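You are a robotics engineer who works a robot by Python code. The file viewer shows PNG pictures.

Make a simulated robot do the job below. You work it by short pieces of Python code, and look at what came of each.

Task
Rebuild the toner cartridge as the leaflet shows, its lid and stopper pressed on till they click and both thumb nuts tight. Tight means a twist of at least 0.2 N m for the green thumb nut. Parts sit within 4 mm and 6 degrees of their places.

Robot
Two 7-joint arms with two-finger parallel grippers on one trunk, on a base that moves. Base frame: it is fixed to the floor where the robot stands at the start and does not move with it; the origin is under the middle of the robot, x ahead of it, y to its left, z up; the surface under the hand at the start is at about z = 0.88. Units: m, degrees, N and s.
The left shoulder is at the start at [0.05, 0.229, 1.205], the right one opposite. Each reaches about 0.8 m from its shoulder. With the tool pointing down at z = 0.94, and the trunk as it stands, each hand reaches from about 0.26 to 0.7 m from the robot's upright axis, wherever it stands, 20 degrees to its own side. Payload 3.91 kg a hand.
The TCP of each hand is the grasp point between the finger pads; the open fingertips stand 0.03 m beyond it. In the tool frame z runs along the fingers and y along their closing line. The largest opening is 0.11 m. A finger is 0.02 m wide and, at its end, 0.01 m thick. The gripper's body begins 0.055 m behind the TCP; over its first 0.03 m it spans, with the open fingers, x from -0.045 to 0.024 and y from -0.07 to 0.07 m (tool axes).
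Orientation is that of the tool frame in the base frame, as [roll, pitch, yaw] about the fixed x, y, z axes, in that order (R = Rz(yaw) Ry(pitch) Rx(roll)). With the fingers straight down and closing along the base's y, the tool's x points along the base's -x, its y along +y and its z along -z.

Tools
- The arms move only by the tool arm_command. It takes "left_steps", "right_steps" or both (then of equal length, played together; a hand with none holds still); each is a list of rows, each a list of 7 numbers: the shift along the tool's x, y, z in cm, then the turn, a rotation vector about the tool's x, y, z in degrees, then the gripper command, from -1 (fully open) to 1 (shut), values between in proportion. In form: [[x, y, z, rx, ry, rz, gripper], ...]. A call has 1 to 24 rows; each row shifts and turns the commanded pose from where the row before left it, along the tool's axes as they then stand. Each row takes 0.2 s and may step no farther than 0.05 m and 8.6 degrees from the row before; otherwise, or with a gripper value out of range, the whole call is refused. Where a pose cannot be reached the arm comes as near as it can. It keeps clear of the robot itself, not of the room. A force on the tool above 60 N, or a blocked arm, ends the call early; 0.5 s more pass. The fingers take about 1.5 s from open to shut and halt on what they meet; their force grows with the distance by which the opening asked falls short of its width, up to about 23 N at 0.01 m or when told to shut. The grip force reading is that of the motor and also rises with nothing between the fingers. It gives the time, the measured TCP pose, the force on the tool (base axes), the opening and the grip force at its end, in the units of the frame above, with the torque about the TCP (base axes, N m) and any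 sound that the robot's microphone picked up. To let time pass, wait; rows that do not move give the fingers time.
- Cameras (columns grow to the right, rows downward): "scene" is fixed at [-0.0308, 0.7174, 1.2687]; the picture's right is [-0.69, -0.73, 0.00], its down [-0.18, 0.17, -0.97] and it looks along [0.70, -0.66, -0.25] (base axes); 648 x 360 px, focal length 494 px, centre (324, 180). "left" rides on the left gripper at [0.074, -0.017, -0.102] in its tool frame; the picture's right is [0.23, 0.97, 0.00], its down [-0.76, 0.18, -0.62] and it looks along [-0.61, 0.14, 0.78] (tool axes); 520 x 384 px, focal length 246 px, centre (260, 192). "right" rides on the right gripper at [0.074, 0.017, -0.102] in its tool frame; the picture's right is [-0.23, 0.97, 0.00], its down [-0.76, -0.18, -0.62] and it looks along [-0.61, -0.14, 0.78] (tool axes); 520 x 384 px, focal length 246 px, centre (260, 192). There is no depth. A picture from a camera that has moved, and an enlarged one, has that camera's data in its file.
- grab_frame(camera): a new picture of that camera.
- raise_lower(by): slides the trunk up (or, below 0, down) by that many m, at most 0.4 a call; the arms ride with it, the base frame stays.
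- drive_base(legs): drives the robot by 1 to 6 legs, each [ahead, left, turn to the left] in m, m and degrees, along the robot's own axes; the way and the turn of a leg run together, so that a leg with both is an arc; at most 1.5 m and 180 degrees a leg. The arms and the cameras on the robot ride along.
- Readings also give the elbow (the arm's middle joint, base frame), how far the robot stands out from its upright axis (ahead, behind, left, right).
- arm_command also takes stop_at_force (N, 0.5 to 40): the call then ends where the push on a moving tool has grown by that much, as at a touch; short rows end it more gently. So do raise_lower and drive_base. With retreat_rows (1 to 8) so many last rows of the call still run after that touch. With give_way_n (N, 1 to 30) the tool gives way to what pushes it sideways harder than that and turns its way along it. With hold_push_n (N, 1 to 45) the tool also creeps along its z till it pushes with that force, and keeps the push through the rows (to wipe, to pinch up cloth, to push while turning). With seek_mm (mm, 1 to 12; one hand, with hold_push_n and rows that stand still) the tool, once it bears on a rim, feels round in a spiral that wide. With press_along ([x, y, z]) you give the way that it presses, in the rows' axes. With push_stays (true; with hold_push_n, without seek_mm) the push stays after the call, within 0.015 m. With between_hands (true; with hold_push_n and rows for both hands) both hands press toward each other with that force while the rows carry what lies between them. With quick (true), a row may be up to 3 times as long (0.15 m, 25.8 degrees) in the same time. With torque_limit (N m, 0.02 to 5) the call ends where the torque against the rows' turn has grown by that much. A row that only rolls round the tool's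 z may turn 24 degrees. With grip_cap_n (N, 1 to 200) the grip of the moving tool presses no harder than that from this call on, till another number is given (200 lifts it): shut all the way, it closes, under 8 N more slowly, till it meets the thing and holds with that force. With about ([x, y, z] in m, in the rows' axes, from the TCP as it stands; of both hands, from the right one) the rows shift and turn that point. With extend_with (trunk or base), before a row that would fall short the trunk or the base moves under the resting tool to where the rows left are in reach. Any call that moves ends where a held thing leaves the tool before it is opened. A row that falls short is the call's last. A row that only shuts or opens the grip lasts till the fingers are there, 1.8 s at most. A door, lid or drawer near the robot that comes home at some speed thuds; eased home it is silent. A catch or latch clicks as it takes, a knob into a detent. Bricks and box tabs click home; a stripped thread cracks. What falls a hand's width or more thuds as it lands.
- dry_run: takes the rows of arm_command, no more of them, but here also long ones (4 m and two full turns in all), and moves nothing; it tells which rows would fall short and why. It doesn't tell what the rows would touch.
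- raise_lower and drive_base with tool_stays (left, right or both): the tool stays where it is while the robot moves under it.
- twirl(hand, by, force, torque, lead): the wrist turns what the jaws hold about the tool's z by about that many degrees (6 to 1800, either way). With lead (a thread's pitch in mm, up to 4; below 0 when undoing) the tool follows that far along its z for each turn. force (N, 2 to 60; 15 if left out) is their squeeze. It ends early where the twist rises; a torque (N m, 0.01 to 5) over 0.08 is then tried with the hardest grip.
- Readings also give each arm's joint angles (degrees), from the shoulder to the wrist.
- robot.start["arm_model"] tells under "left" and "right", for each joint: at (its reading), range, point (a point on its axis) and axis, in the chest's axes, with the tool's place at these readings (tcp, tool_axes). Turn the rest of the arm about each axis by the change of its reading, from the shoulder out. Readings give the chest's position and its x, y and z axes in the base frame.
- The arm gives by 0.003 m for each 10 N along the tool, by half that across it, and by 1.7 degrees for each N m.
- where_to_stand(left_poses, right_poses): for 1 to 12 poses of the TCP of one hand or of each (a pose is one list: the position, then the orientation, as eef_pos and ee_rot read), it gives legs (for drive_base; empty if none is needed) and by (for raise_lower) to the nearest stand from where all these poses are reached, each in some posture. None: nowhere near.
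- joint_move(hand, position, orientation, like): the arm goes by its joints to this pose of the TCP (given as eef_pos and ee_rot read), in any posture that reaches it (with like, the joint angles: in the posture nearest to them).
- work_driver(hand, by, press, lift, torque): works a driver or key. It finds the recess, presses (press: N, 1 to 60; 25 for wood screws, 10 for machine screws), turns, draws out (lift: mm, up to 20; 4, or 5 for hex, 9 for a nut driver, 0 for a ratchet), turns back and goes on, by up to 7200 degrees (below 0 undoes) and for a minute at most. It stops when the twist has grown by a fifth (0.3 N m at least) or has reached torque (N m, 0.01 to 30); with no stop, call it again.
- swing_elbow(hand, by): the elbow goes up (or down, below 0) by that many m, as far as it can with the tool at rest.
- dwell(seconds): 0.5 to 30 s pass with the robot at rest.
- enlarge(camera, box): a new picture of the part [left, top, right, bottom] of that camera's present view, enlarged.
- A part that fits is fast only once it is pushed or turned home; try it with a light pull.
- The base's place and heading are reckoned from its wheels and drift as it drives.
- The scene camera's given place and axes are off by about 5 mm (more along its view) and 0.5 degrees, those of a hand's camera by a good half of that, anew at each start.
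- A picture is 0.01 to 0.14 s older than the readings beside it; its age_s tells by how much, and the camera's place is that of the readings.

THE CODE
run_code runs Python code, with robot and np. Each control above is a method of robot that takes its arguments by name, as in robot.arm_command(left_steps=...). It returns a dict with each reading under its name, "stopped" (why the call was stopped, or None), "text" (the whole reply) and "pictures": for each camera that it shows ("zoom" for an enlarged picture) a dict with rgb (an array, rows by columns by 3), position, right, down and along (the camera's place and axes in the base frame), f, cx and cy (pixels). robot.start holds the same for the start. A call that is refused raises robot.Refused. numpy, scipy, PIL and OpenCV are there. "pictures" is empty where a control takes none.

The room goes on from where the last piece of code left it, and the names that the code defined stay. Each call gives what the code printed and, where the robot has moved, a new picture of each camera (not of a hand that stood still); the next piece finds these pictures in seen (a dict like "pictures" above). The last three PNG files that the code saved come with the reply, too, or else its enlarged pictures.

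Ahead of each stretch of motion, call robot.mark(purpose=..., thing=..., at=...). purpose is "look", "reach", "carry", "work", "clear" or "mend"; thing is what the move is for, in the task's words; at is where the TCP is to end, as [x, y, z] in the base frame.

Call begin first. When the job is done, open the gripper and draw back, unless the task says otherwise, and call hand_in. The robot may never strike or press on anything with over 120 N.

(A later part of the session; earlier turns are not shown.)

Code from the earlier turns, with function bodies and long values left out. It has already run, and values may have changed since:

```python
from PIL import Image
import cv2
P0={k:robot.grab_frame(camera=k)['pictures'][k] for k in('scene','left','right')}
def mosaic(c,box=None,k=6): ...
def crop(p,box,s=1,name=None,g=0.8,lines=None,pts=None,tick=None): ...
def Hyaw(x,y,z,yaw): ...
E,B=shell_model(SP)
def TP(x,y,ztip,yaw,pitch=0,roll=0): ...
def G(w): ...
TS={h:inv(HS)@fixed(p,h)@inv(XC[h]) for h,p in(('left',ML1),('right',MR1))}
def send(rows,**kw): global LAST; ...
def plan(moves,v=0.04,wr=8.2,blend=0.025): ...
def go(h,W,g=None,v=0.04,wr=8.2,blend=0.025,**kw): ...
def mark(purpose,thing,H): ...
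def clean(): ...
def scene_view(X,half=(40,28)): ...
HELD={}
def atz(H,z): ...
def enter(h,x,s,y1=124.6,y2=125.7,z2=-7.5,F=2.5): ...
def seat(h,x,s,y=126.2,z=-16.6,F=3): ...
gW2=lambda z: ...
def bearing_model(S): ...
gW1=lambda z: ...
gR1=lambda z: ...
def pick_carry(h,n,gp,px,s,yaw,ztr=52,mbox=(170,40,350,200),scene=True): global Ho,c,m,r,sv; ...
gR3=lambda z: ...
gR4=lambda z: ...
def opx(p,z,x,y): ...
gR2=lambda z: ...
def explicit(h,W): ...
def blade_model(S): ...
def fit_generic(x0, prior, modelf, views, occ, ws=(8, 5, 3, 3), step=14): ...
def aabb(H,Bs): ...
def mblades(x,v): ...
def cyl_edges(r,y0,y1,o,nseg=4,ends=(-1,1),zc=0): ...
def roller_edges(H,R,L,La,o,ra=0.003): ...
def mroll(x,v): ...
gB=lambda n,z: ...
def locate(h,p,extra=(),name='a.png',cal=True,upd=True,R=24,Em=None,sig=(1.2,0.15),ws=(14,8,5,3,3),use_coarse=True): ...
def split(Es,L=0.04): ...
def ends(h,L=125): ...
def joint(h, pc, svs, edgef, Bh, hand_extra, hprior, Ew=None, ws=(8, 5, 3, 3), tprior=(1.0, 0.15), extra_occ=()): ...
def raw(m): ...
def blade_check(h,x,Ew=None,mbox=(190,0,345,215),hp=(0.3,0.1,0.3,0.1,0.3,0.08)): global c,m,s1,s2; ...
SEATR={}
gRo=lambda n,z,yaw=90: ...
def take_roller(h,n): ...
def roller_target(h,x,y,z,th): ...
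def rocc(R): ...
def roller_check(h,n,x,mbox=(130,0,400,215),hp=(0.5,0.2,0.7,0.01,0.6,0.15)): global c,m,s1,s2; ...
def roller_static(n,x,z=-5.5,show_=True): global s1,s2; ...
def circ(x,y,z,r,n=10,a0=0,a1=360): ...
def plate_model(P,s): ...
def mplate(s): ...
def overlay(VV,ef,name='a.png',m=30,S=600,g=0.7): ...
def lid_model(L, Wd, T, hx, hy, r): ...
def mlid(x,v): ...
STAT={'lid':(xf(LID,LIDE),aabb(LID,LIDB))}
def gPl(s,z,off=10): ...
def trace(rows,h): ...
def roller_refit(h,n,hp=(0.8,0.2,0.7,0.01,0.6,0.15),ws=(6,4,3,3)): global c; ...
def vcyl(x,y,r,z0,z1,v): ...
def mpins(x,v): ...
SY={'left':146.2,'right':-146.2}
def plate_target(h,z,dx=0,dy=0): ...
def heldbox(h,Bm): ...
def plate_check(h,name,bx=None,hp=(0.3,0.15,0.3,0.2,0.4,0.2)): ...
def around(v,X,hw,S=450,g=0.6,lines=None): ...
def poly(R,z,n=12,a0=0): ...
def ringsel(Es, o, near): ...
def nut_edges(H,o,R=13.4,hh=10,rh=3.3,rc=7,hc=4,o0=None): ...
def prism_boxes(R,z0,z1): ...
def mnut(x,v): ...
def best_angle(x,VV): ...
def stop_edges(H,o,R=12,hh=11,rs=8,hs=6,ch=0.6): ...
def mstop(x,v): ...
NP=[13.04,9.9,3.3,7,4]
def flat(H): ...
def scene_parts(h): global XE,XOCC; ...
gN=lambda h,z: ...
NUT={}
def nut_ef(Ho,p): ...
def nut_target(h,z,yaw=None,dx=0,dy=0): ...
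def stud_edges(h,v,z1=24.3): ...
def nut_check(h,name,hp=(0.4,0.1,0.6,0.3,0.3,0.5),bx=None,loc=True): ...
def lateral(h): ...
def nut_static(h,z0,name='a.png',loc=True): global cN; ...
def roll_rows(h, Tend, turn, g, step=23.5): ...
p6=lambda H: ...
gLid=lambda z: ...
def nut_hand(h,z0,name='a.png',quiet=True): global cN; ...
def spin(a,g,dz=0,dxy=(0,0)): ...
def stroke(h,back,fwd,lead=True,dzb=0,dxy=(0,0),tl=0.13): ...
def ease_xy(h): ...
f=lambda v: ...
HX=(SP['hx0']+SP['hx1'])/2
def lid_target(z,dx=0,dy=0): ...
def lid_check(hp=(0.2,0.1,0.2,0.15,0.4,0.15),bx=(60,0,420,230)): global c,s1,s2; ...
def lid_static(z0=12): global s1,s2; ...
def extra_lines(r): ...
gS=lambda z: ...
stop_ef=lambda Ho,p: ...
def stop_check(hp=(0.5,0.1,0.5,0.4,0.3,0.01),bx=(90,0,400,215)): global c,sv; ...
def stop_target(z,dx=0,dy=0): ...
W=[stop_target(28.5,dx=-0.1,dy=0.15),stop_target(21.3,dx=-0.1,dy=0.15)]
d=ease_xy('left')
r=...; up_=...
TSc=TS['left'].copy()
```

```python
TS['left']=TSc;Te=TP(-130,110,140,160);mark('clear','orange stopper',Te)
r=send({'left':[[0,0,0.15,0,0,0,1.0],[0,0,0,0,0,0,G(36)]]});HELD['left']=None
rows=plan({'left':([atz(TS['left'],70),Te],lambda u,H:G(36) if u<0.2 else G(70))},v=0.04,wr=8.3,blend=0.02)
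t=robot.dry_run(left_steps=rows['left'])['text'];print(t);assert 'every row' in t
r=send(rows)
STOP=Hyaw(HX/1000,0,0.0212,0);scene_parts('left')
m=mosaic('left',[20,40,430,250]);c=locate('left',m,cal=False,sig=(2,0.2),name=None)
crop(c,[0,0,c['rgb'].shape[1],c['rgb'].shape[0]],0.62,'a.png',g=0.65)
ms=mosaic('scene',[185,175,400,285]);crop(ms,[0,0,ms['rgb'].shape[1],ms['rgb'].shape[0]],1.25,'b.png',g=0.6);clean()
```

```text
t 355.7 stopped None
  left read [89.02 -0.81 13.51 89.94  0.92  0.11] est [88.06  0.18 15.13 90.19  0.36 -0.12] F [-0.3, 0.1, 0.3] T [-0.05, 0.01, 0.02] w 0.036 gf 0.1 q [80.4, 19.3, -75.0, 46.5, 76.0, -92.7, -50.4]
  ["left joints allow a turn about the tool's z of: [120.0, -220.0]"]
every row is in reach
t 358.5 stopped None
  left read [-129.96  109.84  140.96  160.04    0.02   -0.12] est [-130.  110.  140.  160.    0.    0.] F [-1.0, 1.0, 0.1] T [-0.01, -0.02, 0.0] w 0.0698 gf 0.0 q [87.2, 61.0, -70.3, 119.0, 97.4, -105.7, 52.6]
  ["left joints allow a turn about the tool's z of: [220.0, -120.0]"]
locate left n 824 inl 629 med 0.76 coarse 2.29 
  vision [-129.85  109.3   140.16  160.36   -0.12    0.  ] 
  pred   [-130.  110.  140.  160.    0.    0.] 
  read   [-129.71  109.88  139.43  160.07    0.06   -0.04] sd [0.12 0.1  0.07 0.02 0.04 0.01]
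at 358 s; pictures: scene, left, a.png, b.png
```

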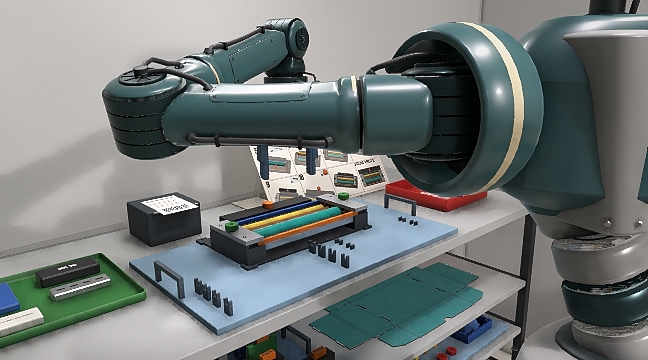

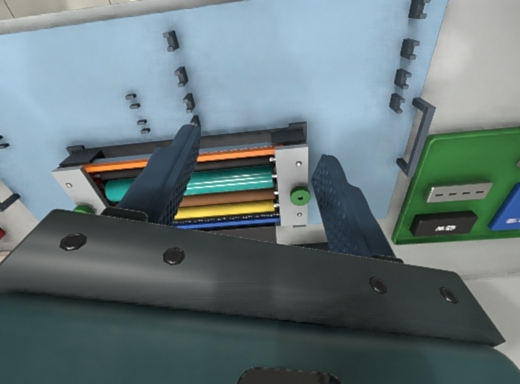

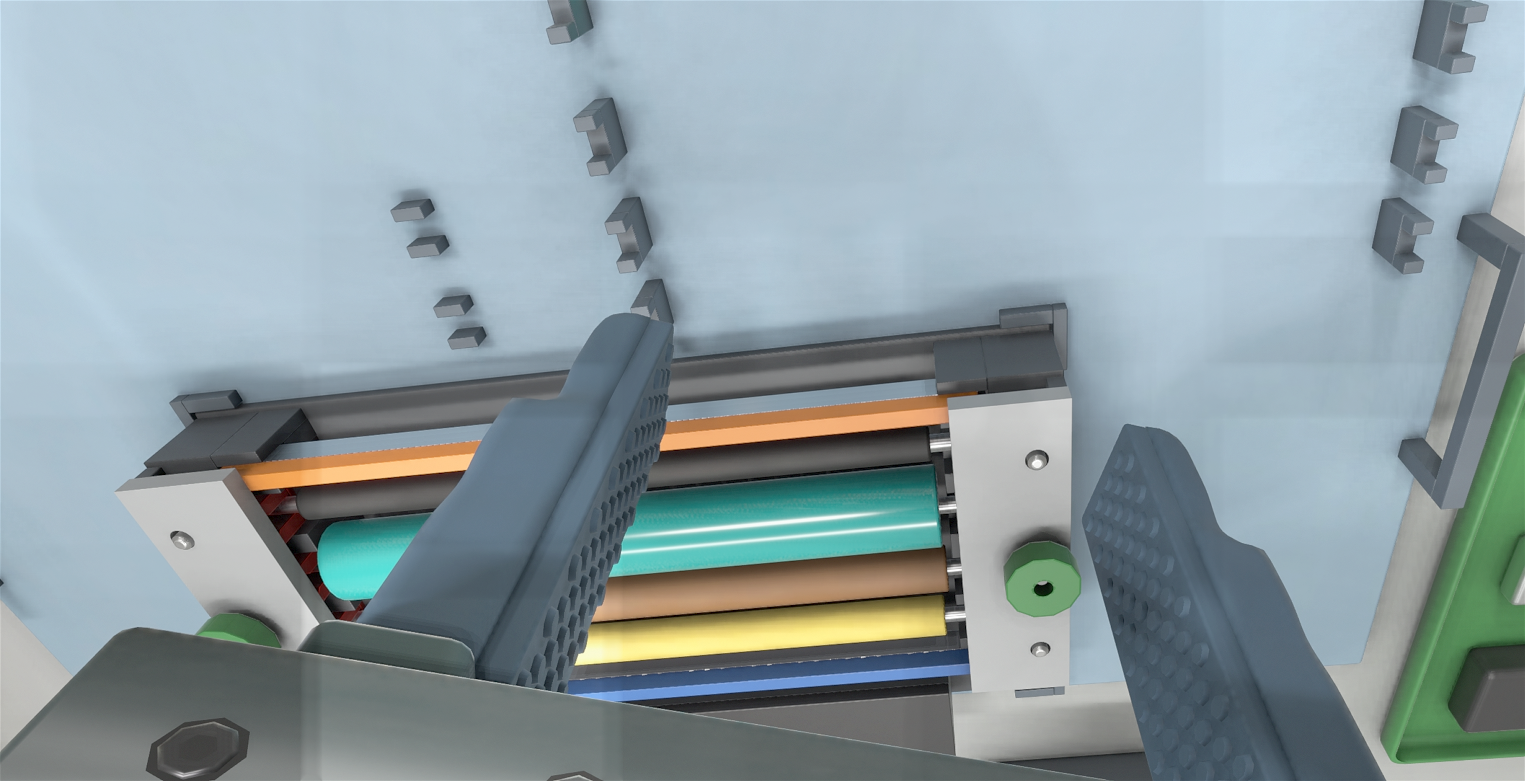

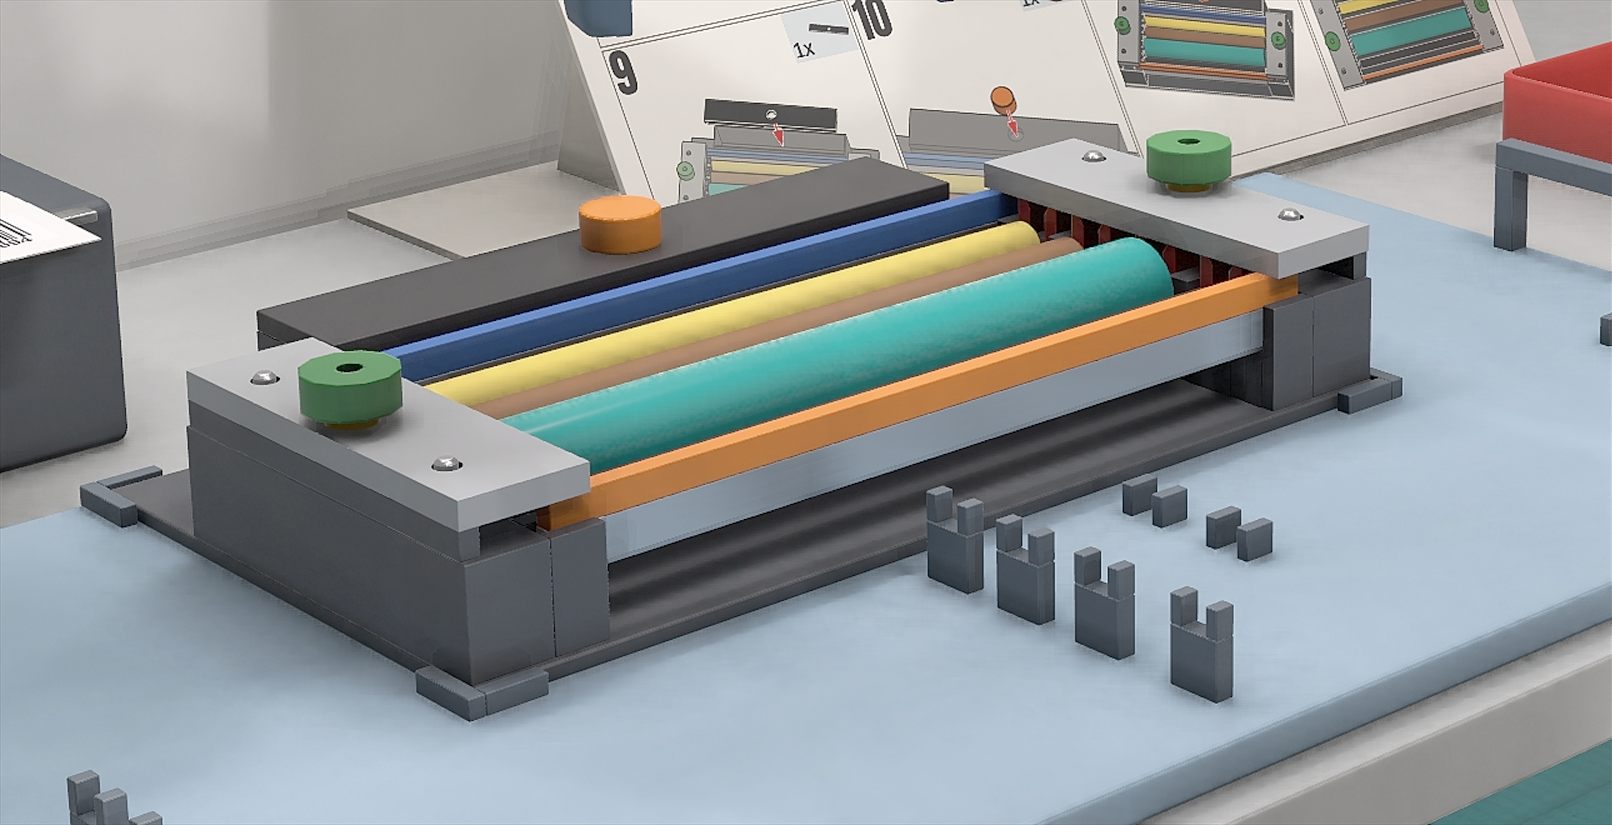

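```python
sv=scene_view([HX,0,18],half=(25,18))
print('stopper');fit_generic([HX,0,21.2,12,11,8,6],[.3,.3,2,.05,.05,.01,.01],lambda x,v:(mstop(x,v)[0][:34],mstop(x,v)[1]),[(sv,None)],B,ws=(6,4,3),step=4)
print('lid');lid_static(10.1)
for h in SY:
    s_=scene_view([0,SY[h],25],half=(25,18));a=np.degrees(np.arctan2(NUT[h][1,0],NUT[h][0,0]));print('nut',h,'left at',round(a,1))
    fit_generic([0,SY[h],30,a]+NP,[.3,.3,1.5,8,.01,.01,.01,.01,.01],mnut,[(s_,None)]+([(c,('left',0.07))] if h=='left' else []),B,ws=(6,4,3),step=4)
for n,x0 in SEATR.items():
    print(n);R=x0[4]
    mf=lambda p,v:mroll(np.r_[p,x0[4:]],v)
    fit_generic(x0[:4],[1,3,.4,.3],mf,[(c,('left',0.07))],B+[b for k in STAT for b in STAT[k][1]],ws=(8,5,3,3),step=5)
now=robot.grab_frame(camera='scene')['pictures']['scene']['rgb']
Image.fromarray(np.vstack([cv2.resize(P0['scene']['rgb'],None,fx=2,fy=2),cv2.resize(now,None,fx=2,fy=2)])).save('a.png')
ml=mosaic('scene',[320,150,400,200]);crop(ml,[0,0,480,300],2.5,'b.png',g=0.9);clean()
```

```text
stopper
[88.15  0.08 21.29 11.99 10.99  8.    6.  ] 
 sd [0.26 0.22 0.15 0.05 0.05 0.01 0.01] [(49, 49)]
lid
[88.15  0.2  10.18  0.44 -0.02  0.02] 
 sd [0.28 0.28 0.12 0.15 0.05 0.09] [(75, 70), (76, 71)]
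 top at the ends [np.float64(10.15), np.float64(10.21)]
nut left left at 14.7
[ -0.17 146.39  30.33  16.74  13.04   9.9    3.3    7.     4.  ] 
 sd [0.09 0.05 0.09 0.64 0.01 0.01 0.01 0.01 0.01] [(96, 86), (116, 107)]
nut right left at 6.3
[   0.07 -146.14   30.25    3.47   13.04    9.9     3.3     7.      4.  ] 
 sd [0.23 0.22 0.13 1.23 0.01 0.01 0.01 0.01 0.01] [(81, 75)]
black
[-38.89  -0.49  -4.9   -0.33] 
 sd [0.13 0.12 0.19 0.04] [(102, 76)]
green
[-13.59   0.28  -4.73   0.22] 
 sd [0.13 0.13 0.2  0.05] [(111, 72)]
yellow
[38.06 -1.24 -4.81  0.19] 
 sd [0.35 0.15 0.38 0.13] [(51, 51)]
brown
[16.03  1.3  -5.03  0.16] 
 sd [0.36 0.2  0.38 0.13] [(47, 44)]
at 358 s; pictures: a.png, b.png
```

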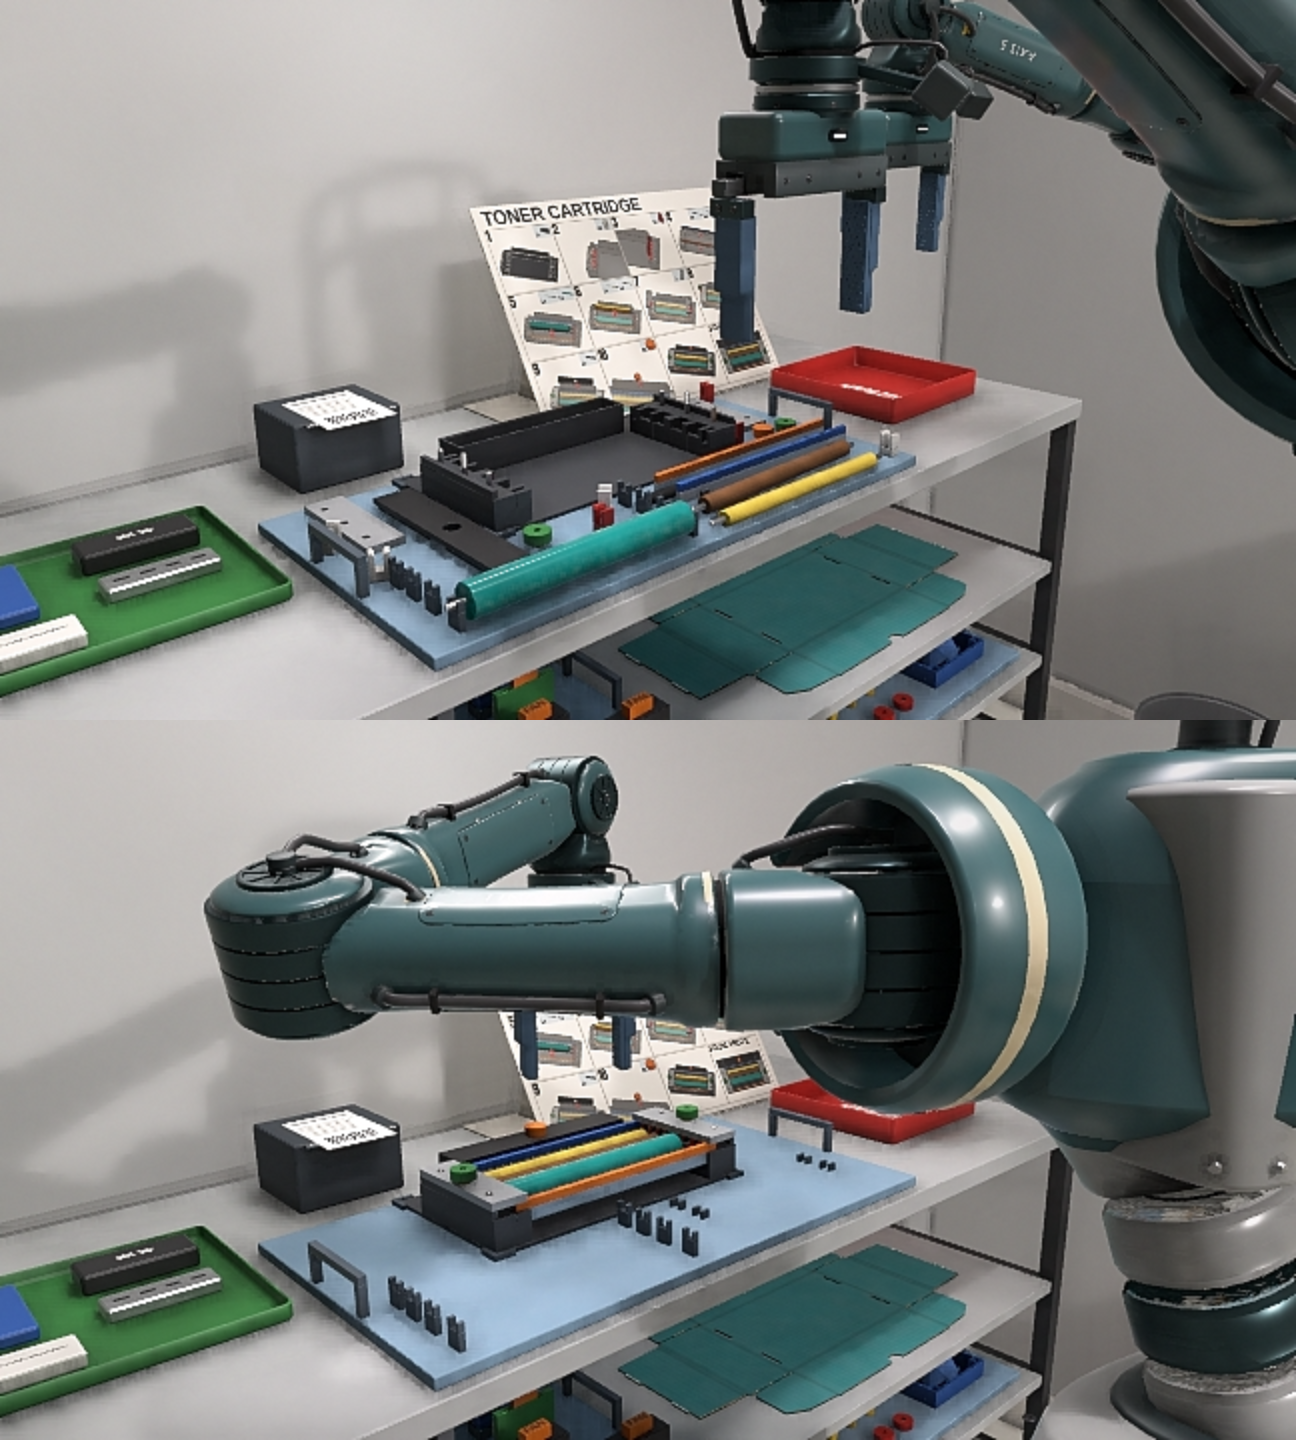

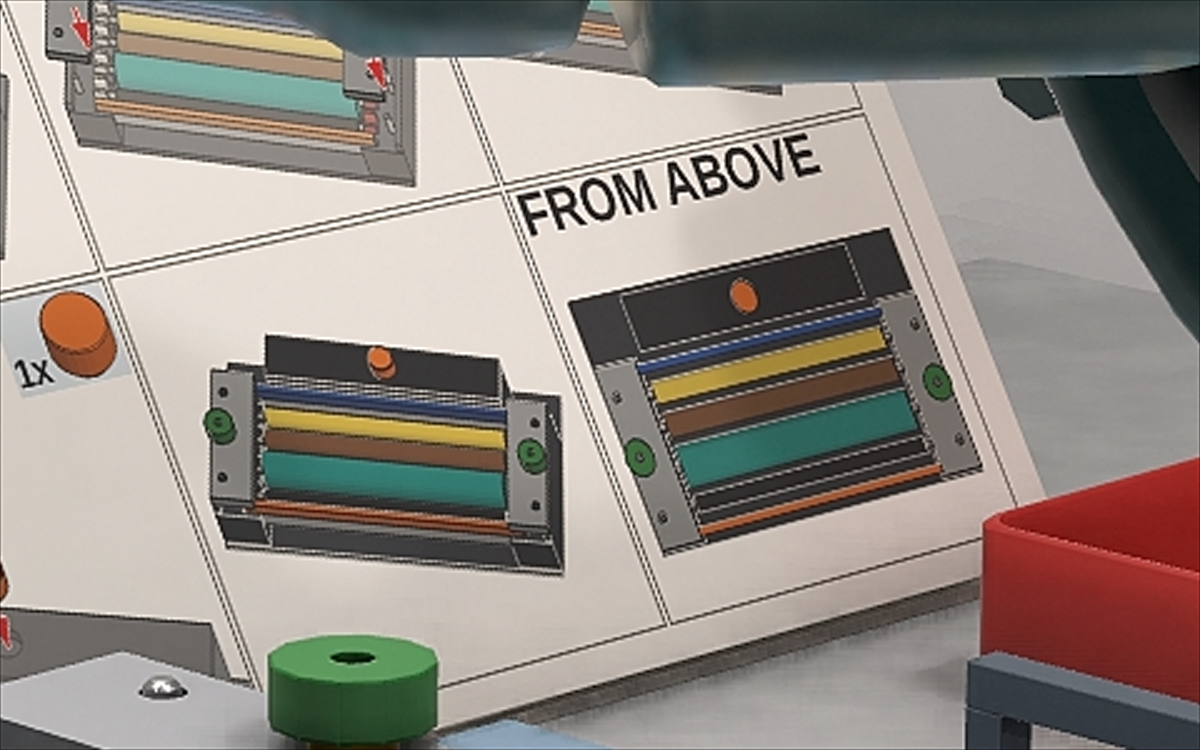

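Request:
hand_in()

```text
Handed in.
```

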